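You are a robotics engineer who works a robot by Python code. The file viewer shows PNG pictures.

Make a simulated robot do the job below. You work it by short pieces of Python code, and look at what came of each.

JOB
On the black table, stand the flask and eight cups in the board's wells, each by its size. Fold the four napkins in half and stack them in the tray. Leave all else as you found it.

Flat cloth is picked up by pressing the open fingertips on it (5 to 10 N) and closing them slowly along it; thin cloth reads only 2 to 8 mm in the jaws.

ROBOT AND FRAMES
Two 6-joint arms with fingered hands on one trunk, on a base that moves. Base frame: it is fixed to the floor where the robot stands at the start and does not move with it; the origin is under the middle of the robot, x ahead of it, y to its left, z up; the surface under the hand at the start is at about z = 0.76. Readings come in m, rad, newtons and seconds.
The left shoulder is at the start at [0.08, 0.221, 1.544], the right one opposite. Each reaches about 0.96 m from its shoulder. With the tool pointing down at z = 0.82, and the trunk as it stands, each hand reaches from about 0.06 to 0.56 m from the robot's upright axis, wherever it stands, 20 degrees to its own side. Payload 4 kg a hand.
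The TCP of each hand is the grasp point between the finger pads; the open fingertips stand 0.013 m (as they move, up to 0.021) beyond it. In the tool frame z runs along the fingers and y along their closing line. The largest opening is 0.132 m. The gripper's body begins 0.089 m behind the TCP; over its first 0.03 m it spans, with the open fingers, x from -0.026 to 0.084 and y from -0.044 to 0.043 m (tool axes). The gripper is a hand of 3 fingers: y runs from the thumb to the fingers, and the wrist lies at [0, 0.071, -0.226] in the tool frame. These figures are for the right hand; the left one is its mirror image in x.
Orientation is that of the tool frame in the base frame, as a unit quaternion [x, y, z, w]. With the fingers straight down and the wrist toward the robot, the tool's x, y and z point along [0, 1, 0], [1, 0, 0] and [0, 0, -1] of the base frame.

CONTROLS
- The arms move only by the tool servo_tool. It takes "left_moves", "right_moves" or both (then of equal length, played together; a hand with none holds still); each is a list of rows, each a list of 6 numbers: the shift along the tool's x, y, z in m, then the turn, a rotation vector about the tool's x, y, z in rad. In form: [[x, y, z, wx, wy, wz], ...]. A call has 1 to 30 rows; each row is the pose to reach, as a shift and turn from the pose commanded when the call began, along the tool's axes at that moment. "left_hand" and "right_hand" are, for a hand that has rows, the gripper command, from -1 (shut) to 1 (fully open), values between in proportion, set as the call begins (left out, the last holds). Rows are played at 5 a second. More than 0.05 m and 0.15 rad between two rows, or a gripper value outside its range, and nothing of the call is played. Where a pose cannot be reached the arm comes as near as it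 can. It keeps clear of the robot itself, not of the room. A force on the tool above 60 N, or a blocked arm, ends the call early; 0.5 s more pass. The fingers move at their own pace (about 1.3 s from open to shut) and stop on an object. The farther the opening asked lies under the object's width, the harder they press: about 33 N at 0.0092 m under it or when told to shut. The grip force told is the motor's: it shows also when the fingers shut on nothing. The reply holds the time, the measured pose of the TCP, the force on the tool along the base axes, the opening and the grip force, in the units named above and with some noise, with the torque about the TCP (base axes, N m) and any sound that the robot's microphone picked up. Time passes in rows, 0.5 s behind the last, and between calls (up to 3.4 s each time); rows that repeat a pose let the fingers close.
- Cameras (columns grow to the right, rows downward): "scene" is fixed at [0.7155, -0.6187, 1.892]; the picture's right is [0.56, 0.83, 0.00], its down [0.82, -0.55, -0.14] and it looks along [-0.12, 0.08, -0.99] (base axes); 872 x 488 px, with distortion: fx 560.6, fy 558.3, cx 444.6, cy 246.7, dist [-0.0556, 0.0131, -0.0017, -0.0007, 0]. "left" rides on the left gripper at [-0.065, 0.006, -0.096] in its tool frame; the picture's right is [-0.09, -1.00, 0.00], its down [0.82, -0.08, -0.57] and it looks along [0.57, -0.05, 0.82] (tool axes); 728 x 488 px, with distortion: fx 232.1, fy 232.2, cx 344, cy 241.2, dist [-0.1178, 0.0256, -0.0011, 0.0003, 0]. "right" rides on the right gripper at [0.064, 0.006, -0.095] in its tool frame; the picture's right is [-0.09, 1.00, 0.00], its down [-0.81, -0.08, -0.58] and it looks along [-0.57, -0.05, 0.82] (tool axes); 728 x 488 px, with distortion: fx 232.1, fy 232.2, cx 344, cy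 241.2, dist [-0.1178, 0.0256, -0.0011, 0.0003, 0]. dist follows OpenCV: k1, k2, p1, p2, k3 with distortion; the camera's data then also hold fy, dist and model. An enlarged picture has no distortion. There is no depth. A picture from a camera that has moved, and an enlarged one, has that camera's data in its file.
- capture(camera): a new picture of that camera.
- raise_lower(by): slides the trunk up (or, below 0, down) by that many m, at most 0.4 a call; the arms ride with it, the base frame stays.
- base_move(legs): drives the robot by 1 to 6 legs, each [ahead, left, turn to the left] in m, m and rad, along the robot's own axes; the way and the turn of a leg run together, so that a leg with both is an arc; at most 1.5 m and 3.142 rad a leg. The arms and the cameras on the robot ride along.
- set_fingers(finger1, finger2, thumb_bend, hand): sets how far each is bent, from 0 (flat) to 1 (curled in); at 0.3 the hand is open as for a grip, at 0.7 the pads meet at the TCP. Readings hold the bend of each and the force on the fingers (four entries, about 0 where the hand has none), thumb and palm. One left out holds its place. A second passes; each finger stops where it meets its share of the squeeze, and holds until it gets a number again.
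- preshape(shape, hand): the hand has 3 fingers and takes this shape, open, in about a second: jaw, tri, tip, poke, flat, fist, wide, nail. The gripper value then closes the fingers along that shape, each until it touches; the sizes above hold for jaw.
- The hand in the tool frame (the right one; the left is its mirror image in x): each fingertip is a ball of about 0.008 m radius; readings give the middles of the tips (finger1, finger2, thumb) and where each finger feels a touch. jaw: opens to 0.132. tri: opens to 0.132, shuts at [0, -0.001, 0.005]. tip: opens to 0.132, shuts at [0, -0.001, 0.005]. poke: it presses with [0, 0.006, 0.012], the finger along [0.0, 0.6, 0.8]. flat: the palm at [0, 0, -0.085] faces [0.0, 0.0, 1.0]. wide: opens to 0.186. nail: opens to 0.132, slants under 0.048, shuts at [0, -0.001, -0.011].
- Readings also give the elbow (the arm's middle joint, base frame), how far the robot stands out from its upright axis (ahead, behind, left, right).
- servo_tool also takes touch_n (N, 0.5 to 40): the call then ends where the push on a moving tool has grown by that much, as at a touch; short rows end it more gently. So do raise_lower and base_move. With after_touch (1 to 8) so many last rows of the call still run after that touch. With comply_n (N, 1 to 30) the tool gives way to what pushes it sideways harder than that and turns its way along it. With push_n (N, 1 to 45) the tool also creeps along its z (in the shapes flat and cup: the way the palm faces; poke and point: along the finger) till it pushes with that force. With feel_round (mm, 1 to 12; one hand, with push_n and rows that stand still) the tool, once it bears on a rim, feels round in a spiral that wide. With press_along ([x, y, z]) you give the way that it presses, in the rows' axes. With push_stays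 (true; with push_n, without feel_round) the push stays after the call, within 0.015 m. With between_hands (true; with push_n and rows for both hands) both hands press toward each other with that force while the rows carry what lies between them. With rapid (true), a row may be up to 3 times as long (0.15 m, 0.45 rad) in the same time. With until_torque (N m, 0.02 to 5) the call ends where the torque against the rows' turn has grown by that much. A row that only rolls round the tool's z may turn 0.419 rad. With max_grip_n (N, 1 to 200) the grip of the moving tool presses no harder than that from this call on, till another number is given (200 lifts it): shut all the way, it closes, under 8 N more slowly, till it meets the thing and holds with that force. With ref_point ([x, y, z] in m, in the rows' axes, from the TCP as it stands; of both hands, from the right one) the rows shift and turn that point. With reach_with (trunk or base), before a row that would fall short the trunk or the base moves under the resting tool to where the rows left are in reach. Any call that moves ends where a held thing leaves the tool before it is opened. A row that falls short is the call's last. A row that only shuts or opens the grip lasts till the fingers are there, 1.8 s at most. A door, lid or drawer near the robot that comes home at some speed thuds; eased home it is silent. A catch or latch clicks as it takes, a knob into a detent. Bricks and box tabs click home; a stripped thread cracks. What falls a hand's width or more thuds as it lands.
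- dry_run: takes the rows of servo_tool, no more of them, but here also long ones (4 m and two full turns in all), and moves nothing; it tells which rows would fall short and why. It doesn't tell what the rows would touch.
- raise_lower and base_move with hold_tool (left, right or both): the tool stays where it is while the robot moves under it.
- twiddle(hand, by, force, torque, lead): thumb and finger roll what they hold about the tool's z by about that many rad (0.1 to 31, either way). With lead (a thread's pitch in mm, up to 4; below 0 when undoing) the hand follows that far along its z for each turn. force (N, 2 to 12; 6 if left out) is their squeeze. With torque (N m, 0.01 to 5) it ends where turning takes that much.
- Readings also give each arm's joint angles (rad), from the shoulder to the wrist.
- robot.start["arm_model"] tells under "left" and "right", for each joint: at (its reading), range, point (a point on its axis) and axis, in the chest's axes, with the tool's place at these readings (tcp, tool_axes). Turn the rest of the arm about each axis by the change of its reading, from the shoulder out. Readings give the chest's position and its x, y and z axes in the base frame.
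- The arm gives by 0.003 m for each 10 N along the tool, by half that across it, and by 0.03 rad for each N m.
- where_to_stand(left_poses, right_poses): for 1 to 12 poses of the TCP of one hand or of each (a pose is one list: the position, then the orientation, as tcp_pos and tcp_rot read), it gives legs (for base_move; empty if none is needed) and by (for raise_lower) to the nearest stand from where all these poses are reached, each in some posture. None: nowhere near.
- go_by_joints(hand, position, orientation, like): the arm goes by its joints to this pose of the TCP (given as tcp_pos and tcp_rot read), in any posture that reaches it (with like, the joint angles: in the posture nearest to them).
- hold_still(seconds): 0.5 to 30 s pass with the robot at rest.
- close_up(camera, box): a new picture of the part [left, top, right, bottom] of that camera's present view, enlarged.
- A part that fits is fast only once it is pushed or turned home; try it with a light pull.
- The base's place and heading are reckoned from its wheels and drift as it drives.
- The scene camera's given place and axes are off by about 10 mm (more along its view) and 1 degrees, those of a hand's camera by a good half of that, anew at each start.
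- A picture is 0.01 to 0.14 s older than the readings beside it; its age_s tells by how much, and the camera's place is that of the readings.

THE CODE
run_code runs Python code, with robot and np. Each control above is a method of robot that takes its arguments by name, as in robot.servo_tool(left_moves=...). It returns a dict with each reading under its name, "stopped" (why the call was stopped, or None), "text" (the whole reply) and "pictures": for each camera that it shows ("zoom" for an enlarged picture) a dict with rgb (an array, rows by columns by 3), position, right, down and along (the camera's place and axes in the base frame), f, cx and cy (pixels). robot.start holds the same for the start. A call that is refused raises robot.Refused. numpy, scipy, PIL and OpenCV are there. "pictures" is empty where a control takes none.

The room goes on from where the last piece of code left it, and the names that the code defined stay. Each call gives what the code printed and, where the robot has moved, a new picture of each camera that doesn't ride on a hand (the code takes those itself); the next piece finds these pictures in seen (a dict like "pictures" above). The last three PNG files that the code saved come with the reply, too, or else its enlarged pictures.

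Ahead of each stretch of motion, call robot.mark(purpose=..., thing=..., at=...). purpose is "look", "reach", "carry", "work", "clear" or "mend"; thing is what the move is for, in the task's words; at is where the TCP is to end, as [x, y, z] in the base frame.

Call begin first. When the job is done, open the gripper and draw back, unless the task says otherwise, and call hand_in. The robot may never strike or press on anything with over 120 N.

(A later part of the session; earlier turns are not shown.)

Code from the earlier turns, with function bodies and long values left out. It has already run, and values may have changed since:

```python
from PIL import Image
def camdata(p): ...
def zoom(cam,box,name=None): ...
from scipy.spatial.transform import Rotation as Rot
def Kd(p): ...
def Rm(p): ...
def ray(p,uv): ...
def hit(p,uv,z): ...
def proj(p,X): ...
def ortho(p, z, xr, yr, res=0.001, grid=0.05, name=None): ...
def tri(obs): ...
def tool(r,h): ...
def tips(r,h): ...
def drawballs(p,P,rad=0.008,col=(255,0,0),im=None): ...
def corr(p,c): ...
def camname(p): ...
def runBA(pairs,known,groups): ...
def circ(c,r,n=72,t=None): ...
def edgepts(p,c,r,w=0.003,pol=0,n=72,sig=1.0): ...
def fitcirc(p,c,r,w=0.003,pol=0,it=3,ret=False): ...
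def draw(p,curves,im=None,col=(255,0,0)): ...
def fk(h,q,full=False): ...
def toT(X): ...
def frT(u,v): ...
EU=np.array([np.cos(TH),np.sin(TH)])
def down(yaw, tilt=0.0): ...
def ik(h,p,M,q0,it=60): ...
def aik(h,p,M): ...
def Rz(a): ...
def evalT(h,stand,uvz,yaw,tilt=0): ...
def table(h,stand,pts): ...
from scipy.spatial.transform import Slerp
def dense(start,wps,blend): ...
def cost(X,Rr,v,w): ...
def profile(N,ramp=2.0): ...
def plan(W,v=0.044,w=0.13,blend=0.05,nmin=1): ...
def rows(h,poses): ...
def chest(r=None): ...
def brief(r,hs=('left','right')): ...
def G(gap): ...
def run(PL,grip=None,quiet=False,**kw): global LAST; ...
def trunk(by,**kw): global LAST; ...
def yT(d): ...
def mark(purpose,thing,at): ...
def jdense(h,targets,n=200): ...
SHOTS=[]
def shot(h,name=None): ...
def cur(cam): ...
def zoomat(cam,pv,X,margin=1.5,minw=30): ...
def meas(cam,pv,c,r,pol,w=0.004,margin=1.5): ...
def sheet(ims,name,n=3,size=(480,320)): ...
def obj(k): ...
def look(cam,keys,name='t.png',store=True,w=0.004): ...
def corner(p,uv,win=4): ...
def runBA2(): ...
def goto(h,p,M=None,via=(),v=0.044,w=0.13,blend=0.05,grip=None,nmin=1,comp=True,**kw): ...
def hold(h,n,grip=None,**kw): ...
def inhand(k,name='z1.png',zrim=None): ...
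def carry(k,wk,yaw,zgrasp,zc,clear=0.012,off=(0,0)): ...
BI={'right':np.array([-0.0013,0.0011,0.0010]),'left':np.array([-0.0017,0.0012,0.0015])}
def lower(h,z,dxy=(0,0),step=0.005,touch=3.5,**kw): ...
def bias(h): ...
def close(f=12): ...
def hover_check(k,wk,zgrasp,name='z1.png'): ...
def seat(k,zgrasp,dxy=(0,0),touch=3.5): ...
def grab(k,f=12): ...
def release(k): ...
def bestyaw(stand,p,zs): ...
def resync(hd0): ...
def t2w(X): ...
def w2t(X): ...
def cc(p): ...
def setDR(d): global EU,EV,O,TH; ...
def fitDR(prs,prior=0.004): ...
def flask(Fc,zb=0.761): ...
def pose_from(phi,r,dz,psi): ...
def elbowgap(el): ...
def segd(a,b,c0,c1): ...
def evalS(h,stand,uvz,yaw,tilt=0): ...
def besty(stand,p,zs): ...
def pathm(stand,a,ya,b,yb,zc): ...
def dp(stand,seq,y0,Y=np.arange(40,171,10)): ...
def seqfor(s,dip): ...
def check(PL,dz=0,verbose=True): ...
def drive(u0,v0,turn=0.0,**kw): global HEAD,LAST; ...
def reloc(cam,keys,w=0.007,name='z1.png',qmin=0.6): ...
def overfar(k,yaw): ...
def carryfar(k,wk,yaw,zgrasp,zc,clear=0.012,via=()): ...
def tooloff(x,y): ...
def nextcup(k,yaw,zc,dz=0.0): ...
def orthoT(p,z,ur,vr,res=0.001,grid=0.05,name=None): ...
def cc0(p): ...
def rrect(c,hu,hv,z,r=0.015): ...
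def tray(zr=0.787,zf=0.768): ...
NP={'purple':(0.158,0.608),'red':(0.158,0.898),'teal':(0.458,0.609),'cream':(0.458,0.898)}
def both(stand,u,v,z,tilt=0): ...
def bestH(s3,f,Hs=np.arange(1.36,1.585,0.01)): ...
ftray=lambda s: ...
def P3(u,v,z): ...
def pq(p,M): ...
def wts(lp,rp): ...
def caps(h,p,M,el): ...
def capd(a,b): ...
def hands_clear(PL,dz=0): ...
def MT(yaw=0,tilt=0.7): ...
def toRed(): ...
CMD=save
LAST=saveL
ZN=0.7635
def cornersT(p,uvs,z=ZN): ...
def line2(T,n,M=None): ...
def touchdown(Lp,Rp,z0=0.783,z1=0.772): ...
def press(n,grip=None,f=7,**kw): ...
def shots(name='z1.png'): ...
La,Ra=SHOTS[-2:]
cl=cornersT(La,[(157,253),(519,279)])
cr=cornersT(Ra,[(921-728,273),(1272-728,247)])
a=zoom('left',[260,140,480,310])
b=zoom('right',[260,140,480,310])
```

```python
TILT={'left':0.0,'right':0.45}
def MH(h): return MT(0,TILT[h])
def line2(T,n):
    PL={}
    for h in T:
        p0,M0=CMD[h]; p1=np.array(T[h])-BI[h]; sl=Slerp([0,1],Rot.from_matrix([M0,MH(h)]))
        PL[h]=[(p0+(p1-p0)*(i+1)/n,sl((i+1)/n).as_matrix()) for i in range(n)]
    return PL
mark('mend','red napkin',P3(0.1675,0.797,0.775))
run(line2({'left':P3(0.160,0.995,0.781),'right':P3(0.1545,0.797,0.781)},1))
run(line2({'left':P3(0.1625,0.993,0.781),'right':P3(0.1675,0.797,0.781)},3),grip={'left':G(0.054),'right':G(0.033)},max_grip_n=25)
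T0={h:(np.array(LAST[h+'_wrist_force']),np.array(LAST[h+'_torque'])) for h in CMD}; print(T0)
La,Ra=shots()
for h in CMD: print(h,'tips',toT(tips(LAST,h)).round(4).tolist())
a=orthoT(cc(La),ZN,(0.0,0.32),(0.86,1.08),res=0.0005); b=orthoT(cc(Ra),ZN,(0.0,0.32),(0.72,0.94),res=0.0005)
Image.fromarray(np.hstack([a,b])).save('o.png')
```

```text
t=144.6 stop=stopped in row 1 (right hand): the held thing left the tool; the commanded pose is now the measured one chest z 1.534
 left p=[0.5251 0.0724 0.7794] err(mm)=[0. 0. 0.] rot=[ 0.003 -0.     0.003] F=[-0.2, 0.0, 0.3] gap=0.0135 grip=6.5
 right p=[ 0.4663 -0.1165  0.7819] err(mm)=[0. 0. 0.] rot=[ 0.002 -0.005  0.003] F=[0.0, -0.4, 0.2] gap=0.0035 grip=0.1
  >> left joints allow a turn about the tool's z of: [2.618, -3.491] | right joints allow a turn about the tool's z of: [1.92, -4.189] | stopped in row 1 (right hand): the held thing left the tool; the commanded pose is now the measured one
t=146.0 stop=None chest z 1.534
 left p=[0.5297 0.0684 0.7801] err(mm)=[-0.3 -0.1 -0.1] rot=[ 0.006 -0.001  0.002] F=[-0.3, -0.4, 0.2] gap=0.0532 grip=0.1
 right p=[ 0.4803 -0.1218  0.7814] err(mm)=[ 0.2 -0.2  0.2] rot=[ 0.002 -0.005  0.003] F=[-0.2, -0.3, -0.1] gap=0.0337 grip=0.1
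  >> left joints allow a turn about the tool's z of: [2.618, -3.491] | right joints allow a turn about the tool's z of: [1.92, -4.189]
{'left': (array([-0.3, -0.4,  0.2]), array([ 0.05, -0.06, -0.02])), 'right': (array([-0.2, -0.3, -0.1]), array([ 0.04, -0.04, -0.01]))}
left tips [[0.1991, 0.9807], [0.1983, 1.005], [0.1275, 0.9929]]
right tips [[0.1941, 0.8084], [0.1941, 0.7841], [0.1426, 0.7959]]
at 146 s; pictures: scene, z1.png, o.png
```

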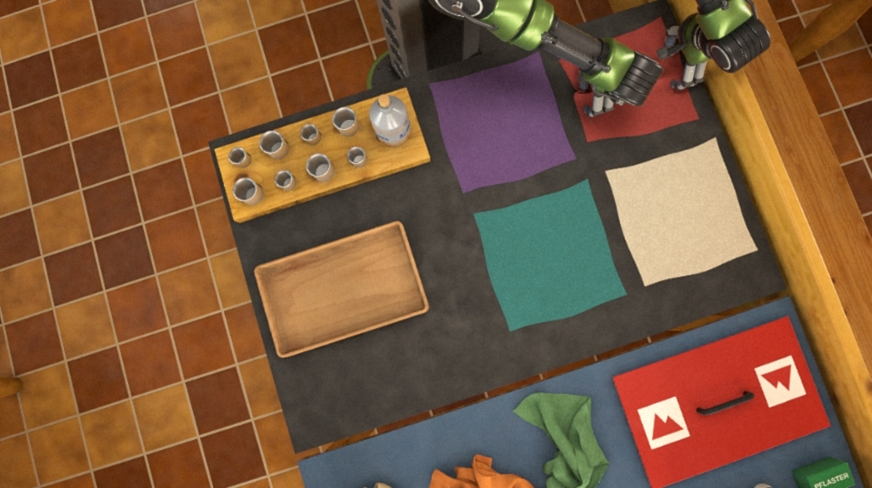

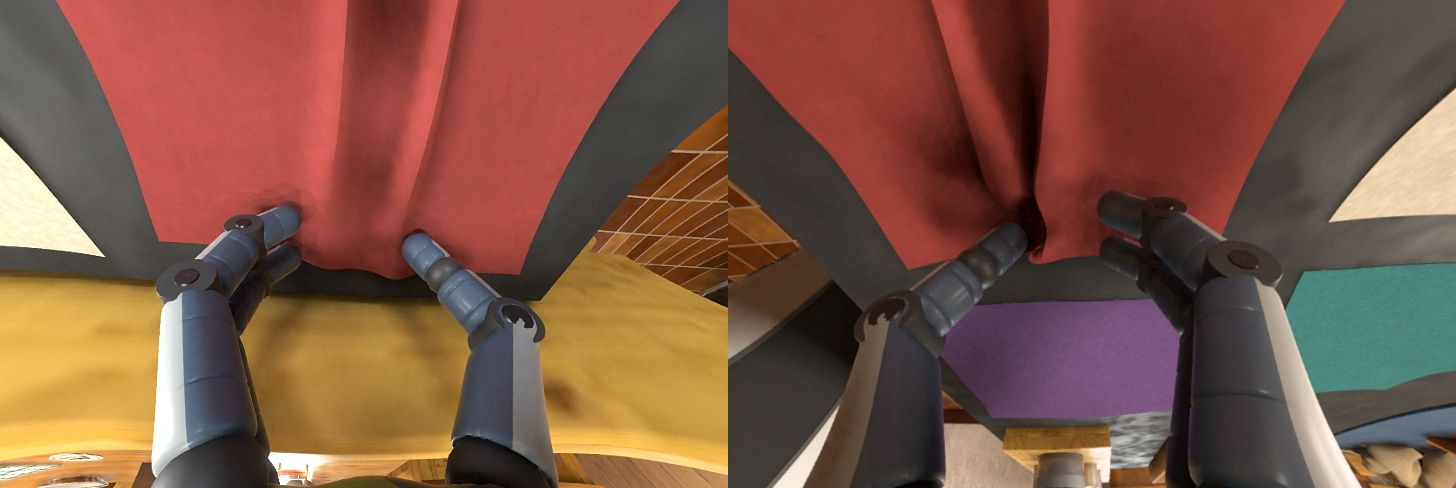

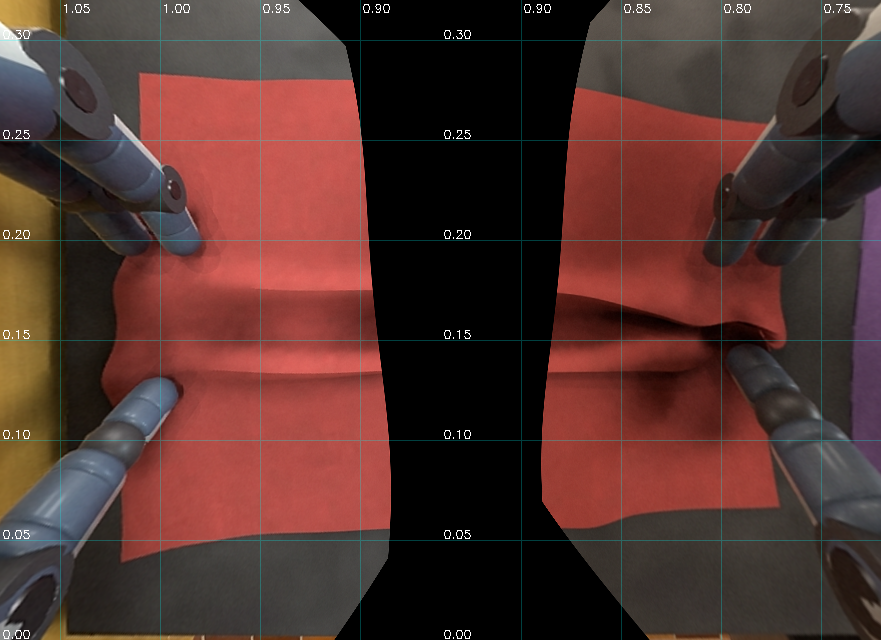

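```python
def balance():
    out={}
    for h in('left','right'):
        F=np.array(LAST[h+'_wrist_force'])-T0[h][0]; t=np.array(LAST[h+'_torque'])-T0[h][1]
        M=tool(LAST,h)[1]; Ft=M.T@F; tt=M.T@t
        y=(tt[0]+0.013*Ft[1])/Ft[2]; x=-(tt[1]-0.013*Ft[0])/Ft[2]; out[h]=y
        tl=np.degrees(np.arcsin(M[2,1])); rl=np.degrees(np.arcsin(M[2,0]))
        print(h,'Fz %.1f  centre of push x %.4f y %.4f  tilt %.2f roll %.2f z %.4f'%(F[2],x,y,tl,rl,tool(LAST,h)[0][2]))
    return out
r=press(7,f=6); balance();
```

```text
t=147.9 stop=None chest z 1.534
 left p=[0.5296 0.0683 0.7747] err(mm)=[0. 0. 0.] rot=[ 0.002 -0.003  0.002] F=[-0.4, -0.7, 5.0] gap=0.0538 grip=0.1
 right p=[ 0.4806 -0.1219  0.775 ] err(mm)=[0. 0. 0.] rot=[ 0.005 -0.003  0.006] F=[-0.4, -0.2, 5.5] gap=0.0349 grip=0.1
  >> left joints allow a turn about the tool's z of: [2.443, -3.491] | right joints allow a turn about the tool's z of: [1.92, -4.189]
left [[-0.0121, 0.0355, 0.0043], [0.0122, 0.0347, 0.0061], [0.0002, -0.0361, 0.0039]] [0.0, 0.0, 0.0, 0.1, 0.0, 0.1]
right [[0.012, 0.0249, 0.0053], [-0.0123, 0.0248, 0.0055], [-0.0003, -0.0266, 0.0041]] [0.0, 0.1, 0.0, 0.0, 0.0, 0.1]
left Fz 4.8  centre of push x -0.0144 y 0.0001  tilt 0.14 roll 0.18 z 0.7747
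right Fz 5.6  centre of push x -0.0163 y -0.0303  tilt 0.53 roll 0.32 z 0.7750
at 148 s; pictures: scene
```

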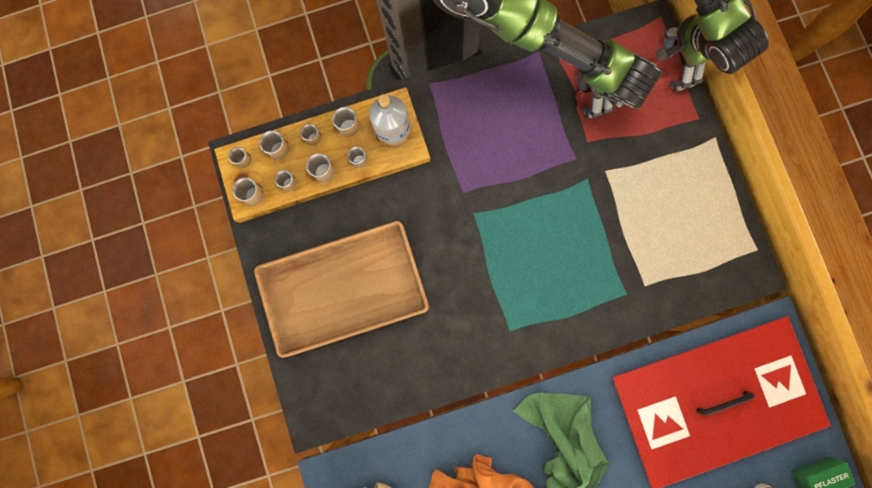

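```python
def press(n,grip=None,f=7,**kw):
    keep=dict(CMD)
    r=run({h:[(CMD[h][0],MH(h))]*n for h in('left','right')},grip=grip if isinstance(grip,dict) or grip is None else {'left':grip,'right':grip},push_n=f,**kw)
    for h in keep:
        p,M=tool(r,h)
        CMD[h]=(p-BI[h]*[1,1,0],M) if (r['stopped'] and 'measured' in r['stopped']) else (np.array([*keep[h][0][:2],p[2]]),MH(h))
    for h in keep: print(h,r[h+'_fingertips'])
    return r
TILT['right']=-0.3
r=press(3,f=6); b=balance()
if abs(b['right'])<0.02:
    r=press(5,grip={'left':G(0.072),'right':G(0.092)},f=6); balance()
La,Ra=shots()
def orth2(La,Ra,k,name='o.png'):
    u,v=NP[k]; a=orthoT(cc(La),ZN,(u-0.158,u+0.162),(v-0.04,v+0.18),res=0.0005); b=orthoT(cc(Ra),ZN,(u-0.158,u+0.162),(v-0.18,v+0.04),res=0.0005)
    Image.fromarray(np.hstack([a,b])).save(name)
orth2(La,Ra,'red')
```

```text
t=149.1 stop=None chest z 1.534
 left p=[0.5298 0.0682 0.7749] err(mm)=[0. 0. 0.] rot=[ 0.003 -0.008  0.002] F=[-0.7, 0.6, 5.7] gap=0.0537 grip=0.0
 right p=[ 0.4809 -0.1218  0.7753] err(mm)=[0. 0. 0.] rot=[ 0.004 -0.006  0.004] F=[-0.7, -1.8, 6.3] gap=0.0328 grip=0.1
  >> left joints allow a turn about the tool's z of: [2.443, -3.491] | right joints allow a turn about the tool's z of: [1.92, -4.189]
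left [[-0.0119, 0.0341, 0.0044], [0.0129, 0.0344, 0.005], [0.0002, -0.0361, 0.0039]]
right [[0.012, 0.0249, 0.0053], [-0.0119, 0.0241, 0.0045], [-0.0003, -0.0266, 0.0041]]
left Fz 5.5  centre of push x -0.0153 y 0.0147  tilt 0.37 roll 0.30 z 0.7749
right Fz 6.4  centre of push x -0.0080 y -0.0048  tilt -0.04 roll 0.32 z 0.7753
t=151.5 stop=None chest z 1.534
 left p=[0.5321 0.0683 0.7745] err(mm)=[0. 0. 0.] rot=[ 0.003 -0.008  0.003] F=[2.8, -1.2, 7.1] gap=0.0387 grip=1.2
 right p=[ 0.4821 -0.1214  0.7745] err(mm)=[0. 0. 0.] rot=[ 0.003 -0.014  0.004] F=[2.5, 0.0, 4.7] gap=0.0538 grip=1.5
  >> left joints allow a turn about the tool's z of: [2.443, -3.491] | right joints allow a turn about the tool's z of: [1.92, -4.189]
left [[-0.0119, 0.0271, 0.0056], [0.0109, 0.0252, 0.0052], [0.0001, -0.0276, 0.0034]]
right [[0.0121, 0.0333, 0.0048], [-0.0125, 0.0398, 0.0048], [0.0008, -0.0328, 0.0029]]
left Fz 6.9  centre of push x -0.0058 y 0.0060  tilt 0.37 roll 0.30 z 0.7745
right Fz 4.8  centre of push x -0.0175 y 0.0407  tilt 0.44 roll 0.39 z 0.7745
at 152 s; pictures: scene, z1.png, o.png
```

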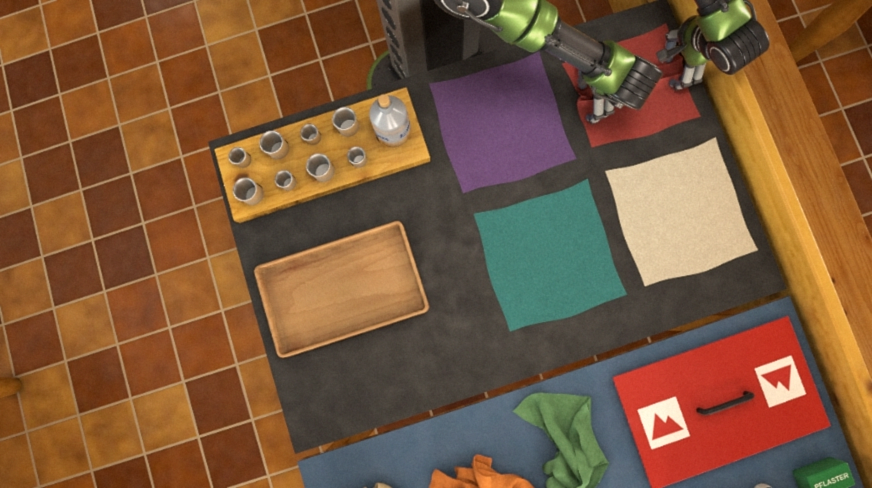

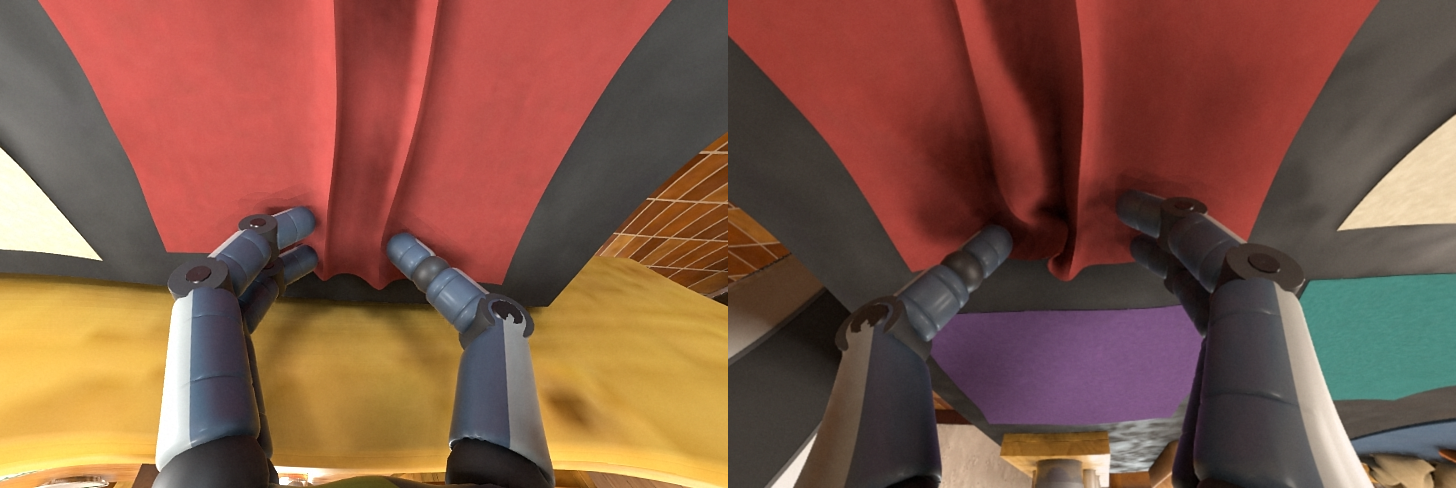

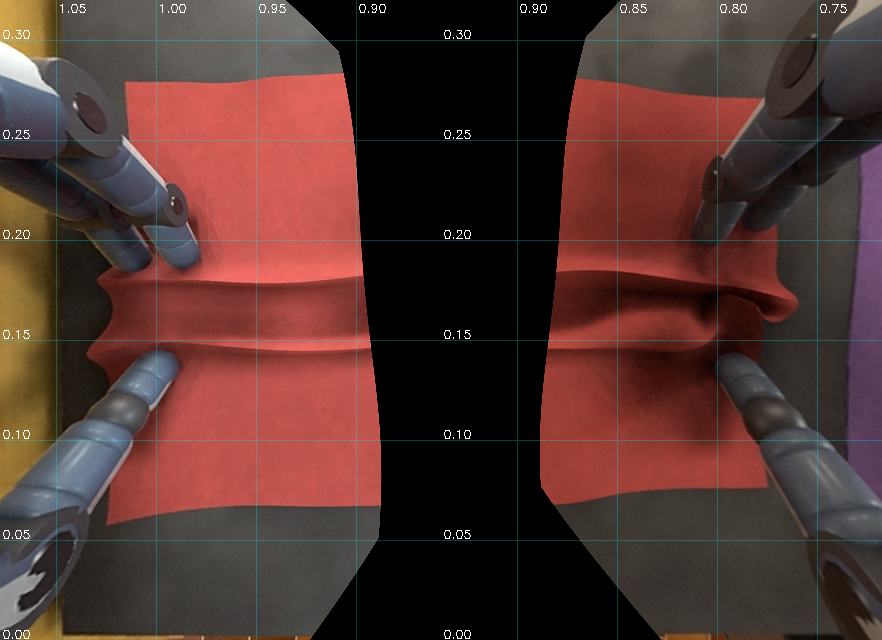

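```python
TILT.update(left=-0.05,right=-0.25); GAP=0.028
mark('mend','red napkin',P3(0.056,0.797,0.775))
cu={h:toT(tool(LAST,h)[0]) for h in CMD}
run(line2({h:P3(*cu[h],0.797) for h in CMD},2),grip={'left':G(0.04),'right':G(0.054)})
W={'left':[(P3(0.100,0.992,0.797)-BI['left'],MH('left')),(P3(0.100,0.992,0.779)-BI['left'],MH('left'))],'right':[(P3(0.108,0.802,0.797)-BI['right'],MH('right')),(P3(0.108,0.802,0.779)-BI['right'],MH('right'))]}
PL=plan(W,v=0.02,blend=0.015)
if check(PL):
    run(PL,grip={'left':G(GAP),'right':G(GAP)})
    T0={h:(np.array(LAST[h+'_wrist_force']),np.array(LAST[h+'_torque'])) for h in CMD}
    A=line2({'left':P3(0.066,0.992,0.779),'right':P3(0.056,0.802,0.779)},7)
    for h in A: A[h]=[CMD[h]]*4+[(np.array([*p[:2],CMD[h][0][2]]),M) for p,M in A[h]]
    if check(A):
        r=run(A,push_n=4)
        for h in A: CMD[h]=(np.array([*A[h][-1][0][:2],tool(r,h)[0][2]]),MH(h))
        balance()
La,Ra=shots(); orth2(La,Ra,'red')
```

```text
t=152.5 stop=None chest z 1.534
 left p=[0.533  0.0681 0.7938] err(mm)=[-0.4  0.3 -2.4] rot=[ 0.005 -0.002  0.003] F=[0.0, -0.2, 0.1] gap=0.0409 grip=0.1
 right p=[ 0.4831 -0.123   0.7947] err(mm)=[-0.2 -0.6 -2.5] rot=[ 0.006 -0.007  0.006] F=[-0.2, 0.0, -0.7] gap=0.0545 grip=0.1
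  >> left joints allow a turn about the tool's z of: [2.618, -3.491] | right joints allow a turn about the tool's z of: [1.92, -4.189]
left rows 6 margins [1.72 1.12 1.1  2.57 0.09 2.57] dmax 0.646 dq 0.06 elbowgap 0.134 flask 0.474
right rows 6 margins [1.05 1.36 0.86 2.25 0.39 2.02] dmax 0.679 dq 0.05 elbowgap 0.149 flask 0.194
t=154.2 stop=None chest z 1.534
 left p=[0.4691 0.085  0.7755] err(mm)=[-0.6  0.  -2.7] rot=[ 0.003 -0.001  0.003] F=[-0.2, -0.1, 0.6] gap=0.0286 grip=0.1
 right p=[ 0.4241 -0.1007  0.7765] err(mm)=[-0.3 -0.5 -2.7] rot=[ 0.004 -0.005  0.006] F=[0.0, -0.2, 0.2] gap=0.0275 grip=0.0
  >> left joints allow a turn about the tool's z of: [2.443, -3.491] | right joints allow a turn about the tool's z of: [1.745, -4.363]
left rows 11 margins [1.67 1.05 1.2  2.54 0.15 2.53] dmax 0.629 dq 0.01 elbowgap 0.109 flask 0.474
right rows 11 margins [0.94 1.32 0.88 2.21 0.48 1.95] dmax 0.677 dq 0.02 elbowgap 0.129 flask 0.190
t=157.0 stop=None chest z 1.534
 left p=[0.4373 0.0939 0.7751] err(mm)=[0. 0. 0.] rot=[ 0.005 -0.002  0.002] F=[1.5, 0.0, 2.7] gap=0.0287 grip=0.0
 right p=[ 0.3763 -0.0862  0.7751] err(mm)=[0. 0. 0.] rot=[ 0.006 -0.011  0.003] F=[2.8, -1.0, 4.9] gap=0.0292 grip=0.1
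  >> left joints allow a turn about the tool's z of: [2.269, -3.316] | right joints allow a turn about the tool's z of: [1.571, -1.571]
left Fz 2.1  centre of push x -0.0024 y -0.0400  tilt -0.05 roll 0.32 z 0.7751
right Fz 4.7  centre of push x 0.0095 y 0.0180  tilt 0.25 roll 0.53 z 0.7751
at 157 s; pictures: scene, z1.png, o.png
```

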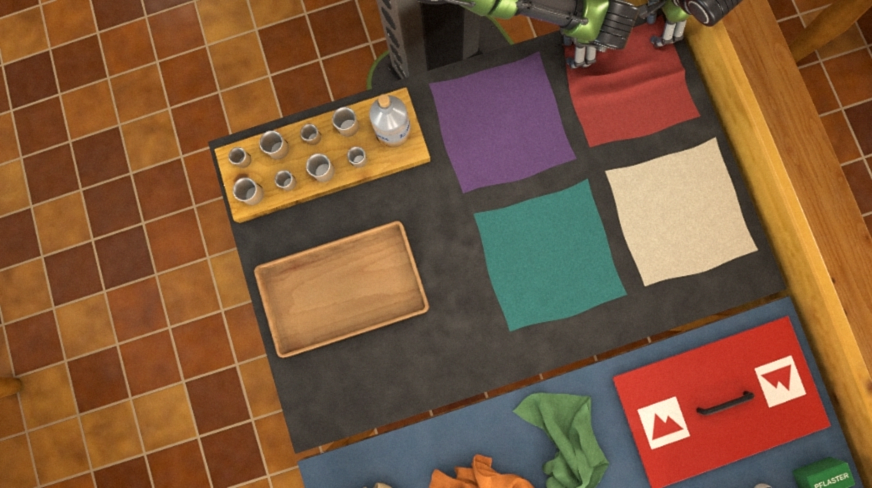

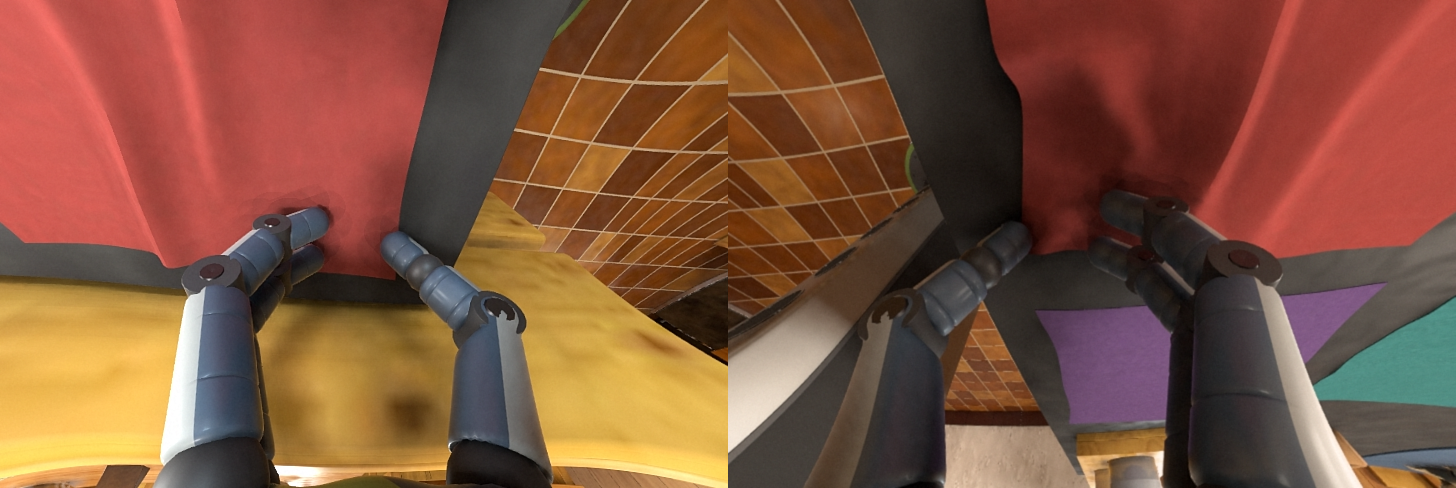

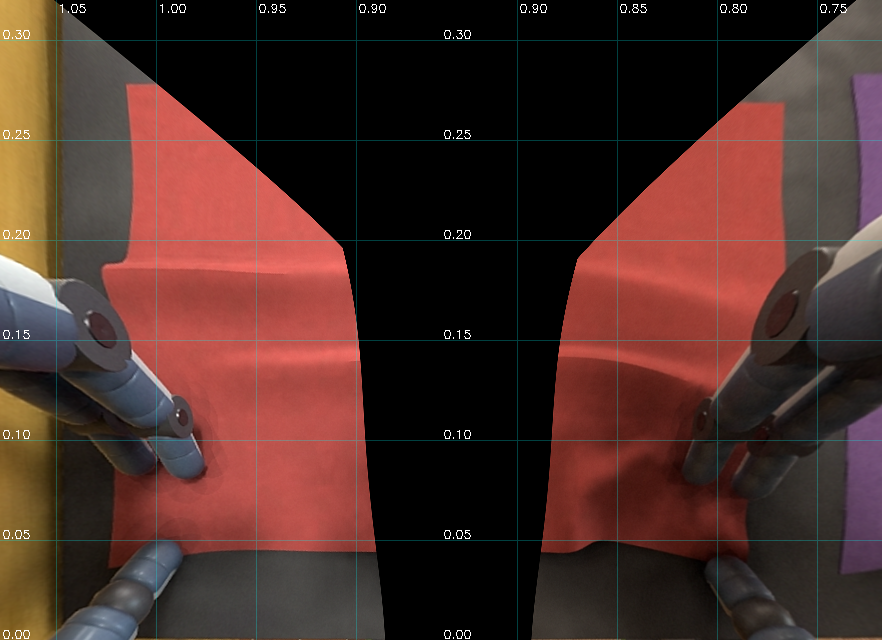

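```python
print({h:toT(CMD[h][0]).round(4).tolist() for h in CMD}, LAST['clock'])
Mf=MT(0,-2.0)
A={}
for h,du in (('left',-0.018),('right',-0.026)):
    p0=CMD[h][0]; d=np.array([*(du*EU),0])
    A[h]=[(p0,Mf)]*3+[(p0+d*(i+1)/6,Mf) for i in range(6)]
if check(A):
    mark('mend','red napkin',A['right'][-1][0])
    r=run(A,push_n=6)
    for h in A: CMD[h]=(np.array([*A[h][-1][0][:2],tool(r,h)[0][2]-0.0025]),Mf)
    balance()
La,Ra=shots(); orth2(La,Ra,'red')
```

```text
{'left': [0.0674, 0.9919], 'right': [0.0574, 0.8014]} 157.0
left rows 9 margins [1.65 1.03 1.24 2.52 0.15 2.52] dmax 0.622 dq 0.01 elbowgap 0.104 flask 0.473
right rows 9 margins [0.89 1.31 0.92 2.16 0.52 1.93] dmax 0.672 dq 0.01 elbowgap 0.124 flask 0.191
t=159.4 stop=None chest z 1.534
 left p=[0.4197 0.0992 0.7755] err(mm)=[0. 0. 0.] rot=[ 0.004 -0.006  0.001] F=[1.4, -0.1, 3.2] gap=0.0281 grip=0.0
 right p=[ 0.3506 -0.0791  0.7758] err(mm)=[0. 0. 0.] rot=[ 0.004 -0.016  0.001] F=[3.0, -1.5, 5.4] gap=0.0295 grip=0.0
  >> left joints allow a turn about the tool's z of: [2.269, -3.142] | right joints allow a turn about the tool's z of: [1.571, -1.396]
left Fz 2.6  centre of push x -0.0141 y 0.0199  tilt -1.76 roll 0.32 z 0.7755
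right Fz 5.2  centre of push x 0.0121 y 0.0168  tilt -1.21 roll 0.48 z 0.7758
at 159 s; pictures: scene, z1.png, o.png
```

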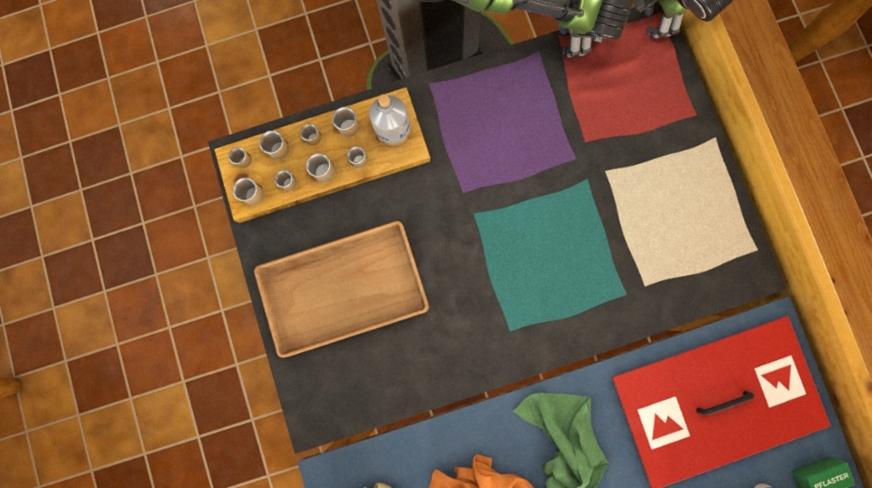

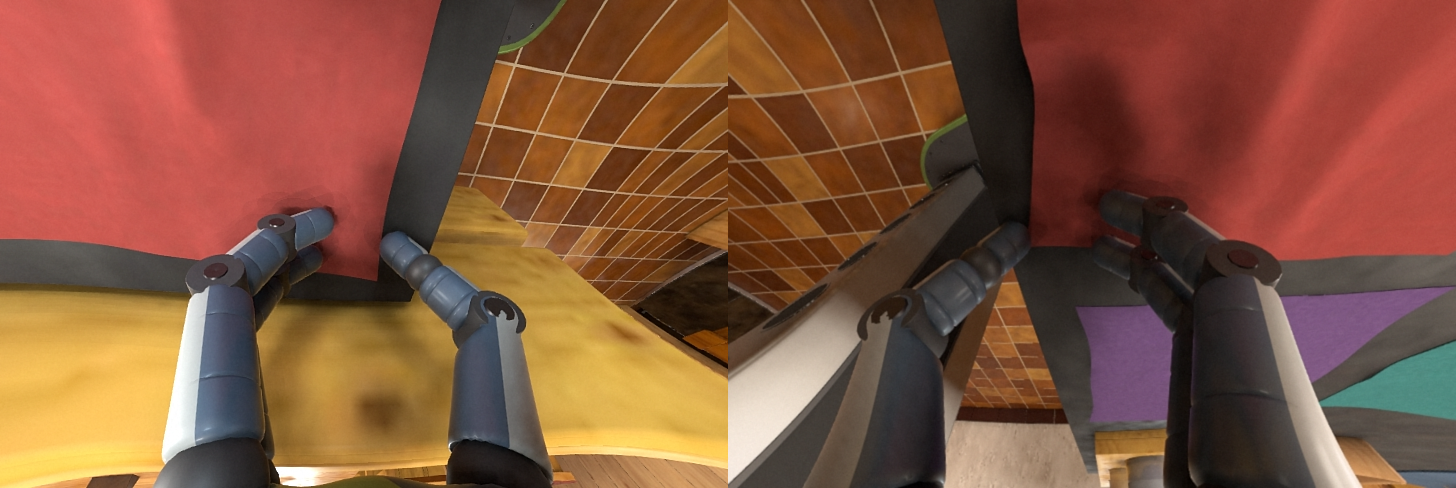

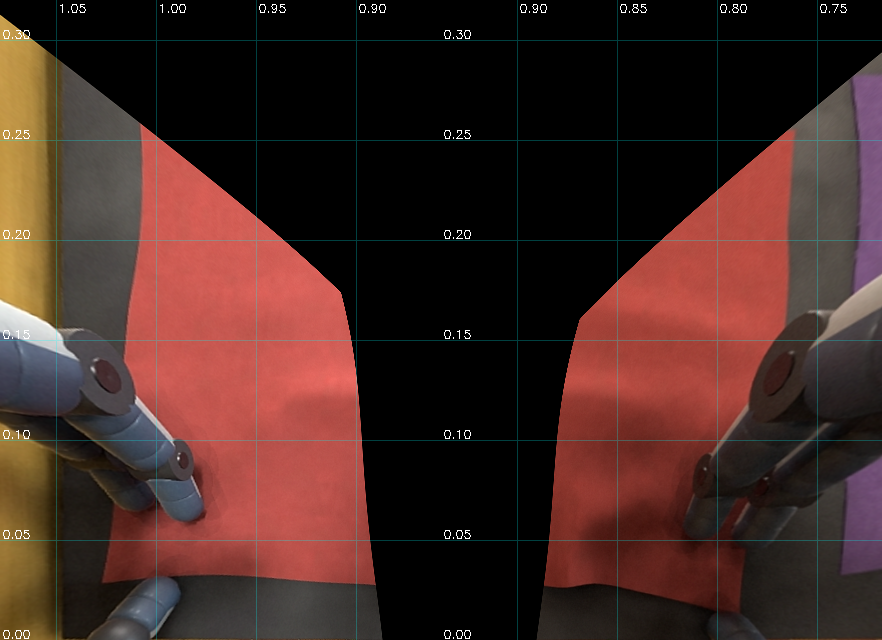

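```python
Sn=seen['scene']; far=cornersT(Sn,[(582,141),(696,115)]); print('far corners',far)
YAW=-4.0
def MH(h): return MT(YAW,TILT[h])
cu={h:toT(tool(LAST,h)[0]) for h in CMD}
tg={'left':((0.028+far[1][0])/2-0.001,0.990),'right':((0.012+far[0][0])/2+0.002,0.795)}; print(tg)
W={h:[(P3(*cu[h],0.795)-BI[h],None),(P3(*tg[h],0.795)-BI[h],MH(h)),(P3(*tg[h],0.783)-BI[h],MH(h))] for h in CMD}
PL=plan(W,v=0.025,blend=0.012)
if check(PL) and hands_clear(PL):
    mark('reach','red napkin',P3(*tg['right'],0.775)); run(PL)
    T0={h:(np.array(LAST[h+'_wrist_force']),np.array(LAST[h+'_torque'])) for h in CMD}
La,Ra=shots(); orth2(La,Ra,'red')
for h in CMD: print(h,'tcp',toT(tool(LAST,h)[0]),'tips',toT(tips(LAST,h)).round(4).tolist())
```

```text
far corners [[0.2561 0.7586]
 [0.2726 1.0066]]
{'left': (np.float64(0.149292569710804), 0.99), 'right': (np.float64(0.13602616341477097), 0.795)}
left rows 7 margins [1.65 1.03 1.07 2.52 0.1  2.5 ] dmax 0.650 dq 0.07 elbowgap 0.101 flask 0.473
right rows 7 margins [0.89 1.28 0.88 2.17 0.44 1.89] dmax 0.677 dq 0.07 elbowgap 0.122 flask 0.184
hand-hand 0.021  hand-flask 0.195  zmin 0.781 vmax 0.992
t=161.3 stop=None chest z 1.534
 left p=[0.516  0.0689 0.7832] err(mm)=[-0.5 -0.4  1. ] rot=[-0.001  0.004  0.009] F=[-0.2, -0.3, 0.4] gap=0.0283 grip=0.1
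 right p=[ 0.4494 -0.1157  0.784 ] err(mm)=[ 0.1 -0.9  0.8] rot=[ 0.001 -0.007  0.007] F=[-0.2, -0.1, 0.3] gap=0.0290 grip=0.0
  >> left joints allow a turn about the tool's z of: [2.443, -3.491] | right joints allow a turn about the tool's z of: [1.745, -4.363]
left tcp [0.1503 0.9893] tips [[0.1718, 0.9762], [0.1727, 1.0006], [0.1272, 0.9907]]
right tcp [0.1378 0.7935] tips [[0.1608, 0.8037], [0.1592, 0.7801], [0.1154, 0.7951]]
at 161 s; pictures: scene, z1.png, o.png
```

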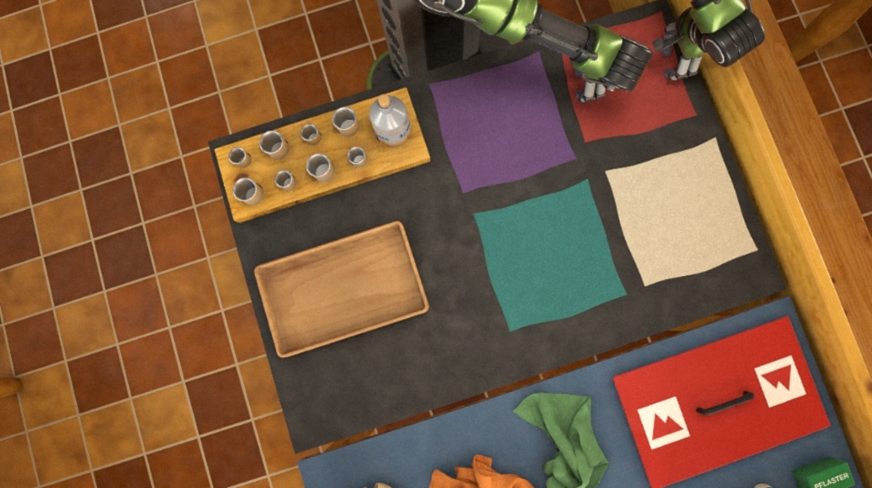

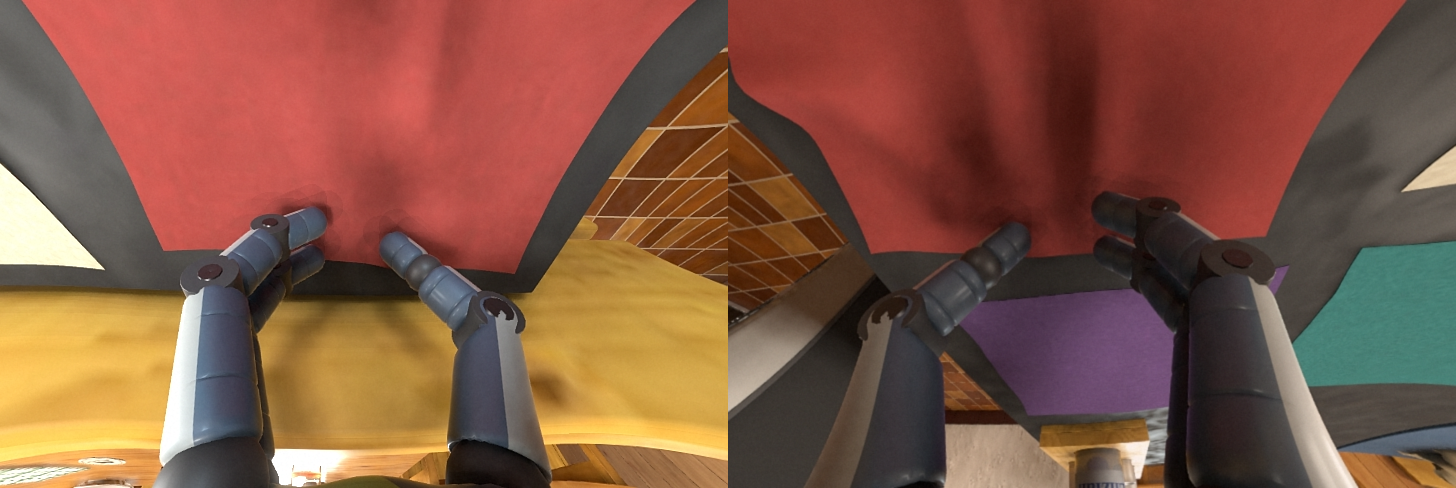

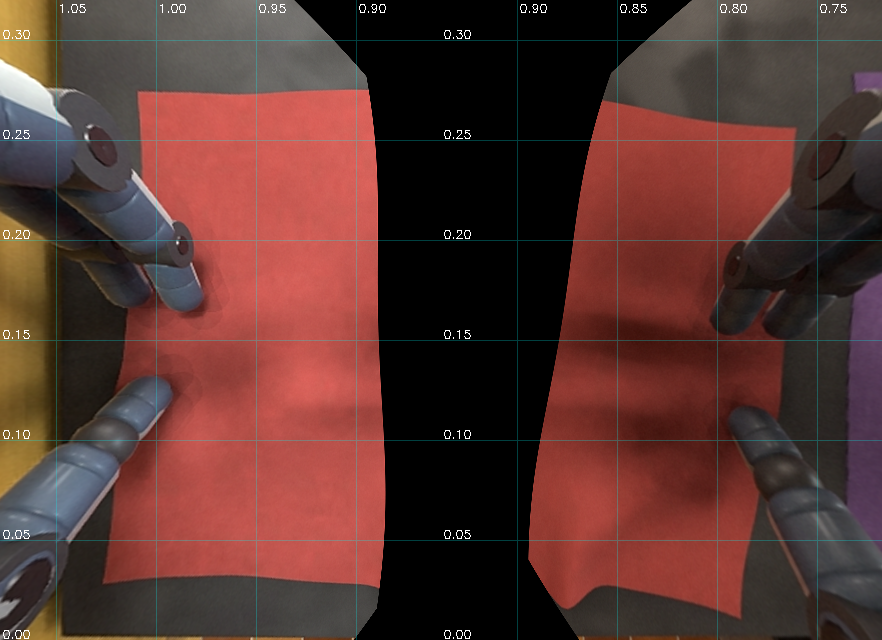

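```python
TILT.update(left=0.2,right=-0.35)
def pressat(du,n=7,f=8):
    A={h:[(CMD[h][0]+np.array([*(du[h]*EU),0])-[0,0,0.003*min(i+1,2)],MH(h)) for i in range(n)] for h in CMD}
    r=run(A,push_n=f)
    for h in A: CMD[h]=(np.array([*A[h][-1][0][:2],tool(r,h)[0][2]-0.0003*f]),MH(h))
    return balance()
mark('work','red napkin',P3(0.137,0.795,0.775))
b=pressat({'left':0.0018,'right':-0.0005})
```

```text
t=163.3 stop=None chest z 1.534
 left p=[0.5186 0.0684 0.7745] err(mm)=[0. 0. 0.] rot=[ 0.006 -0.001 -0.003] F=[-0.5, -0.3, 8.7] gap=0.0287 grip=0.0
 right p=[ 0.4498 -0.1153  0.7742] err(mm)=[0. 0. 0.] rot=[ 0.    -0.009  0.007] F=[1.3, -2.4, 5.6] gap=0.0233 grip=1.4
  >> left joints allow a turn about the tool's z of: [2.443, -3.491] | right joints allow a turn about the tool's z of: [1.745, -4.363]
left Fz 8.3  centre of push x -0.0025 y 0.0039  tilt 0.10 roll 0.35 z 0.7745
right Fz 5.3  centre of push x -0.0093 y 0.0134  tilt 0.13 roll 0.19 z 0.7742
at 163 s; pictures: scene
```

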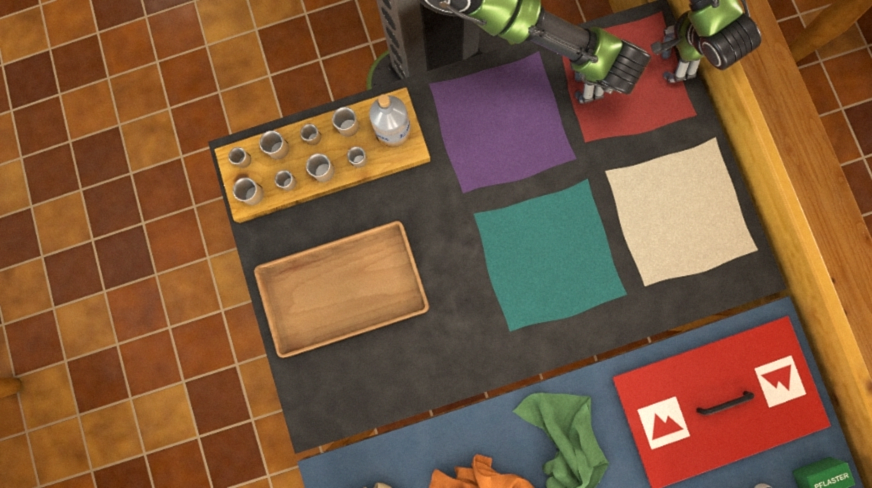

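```python
def press(n,grip=None,f=7,**kw):
    keep=dict(CMD)
    r=run({h:[(CMD[h][0],MH(h))]*n for h in('left','right')},grip=grip if isinstance(grip,dict) or grip is None else {'left':grip,'right':grip},push_n=f,**kw)
    for h in keep:
        p,M=tool(r,h)
        CMD[h]=(p-BI[h]*[1,1,0],M) if (r['stopped'] and 'measured' in r['stopped']) else (np.array([*keep[h][0][:2],p[2]-0.0003*f]),MH(h))
    for h in keep: print(h,r[h+'_fingertips'],r[h+'_finger forces'])
    return r
r=press(13,grip=-1,f=7,max_grip_n=7.5); balance()
La,Ra=shots(); orth2(La,Ra,'red')
a=zoom('left',[260,140,480,310]); b=zoom('right',[230,140,450,310]); Image.fromarray(np.hstack([a['rgb'],b['rgb']])).save('z2.png')
```

```text
t=166.0 stop=None chest z 1.534
 left p=[0.5196 0.0684 0.7757] err(mm)=[0. 0. 0.] rot=[ 0.005 -0.006 -0.   ] F=[1.7, -1.0, 7.1] gap=0.0000 grip=8.0
 right p=[ 0.4508 -0.1143  0.7736] err(mm)=[0. 0. 0.] rot=[ 0.003 -0.007  0.007] F=[2.6, -2.2, 6.8] gap=0.0108 grip=7.1
  >> left joints allow a turn about the tool's z of: [2.443, -3.491] | right joints allow a turn about the tool's z of: [1.745, -4.363]
left [[-0.0122, 0.0101, 0.0059], [0.0118, 0.0096, 0.0035], [-0.0004, -0.001, 0.0016]] [0.0, 0.0, 0.0, 0.0, 0.1, 0.0]
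right [[0.0124, 0.0078, 0.0028], [-0.0116, 0.0115, 0.0038], [-0.0002, -0.0074, 0.0006]] [0.0, 0.1, 0.1, 0.0, 0.1, 0.0]
left Fz 6.7  centre of push x -0.0073 y 0.0066  tilt 0.42 roll 0.40 z 0.7757
right Fz 6.5  centre of push x 0.0012 y 0.0001  tilt -0.06 roll 0.32 z 0.7736
at 166 s; pictures: scene, z1.png, o.png, z2.png
```

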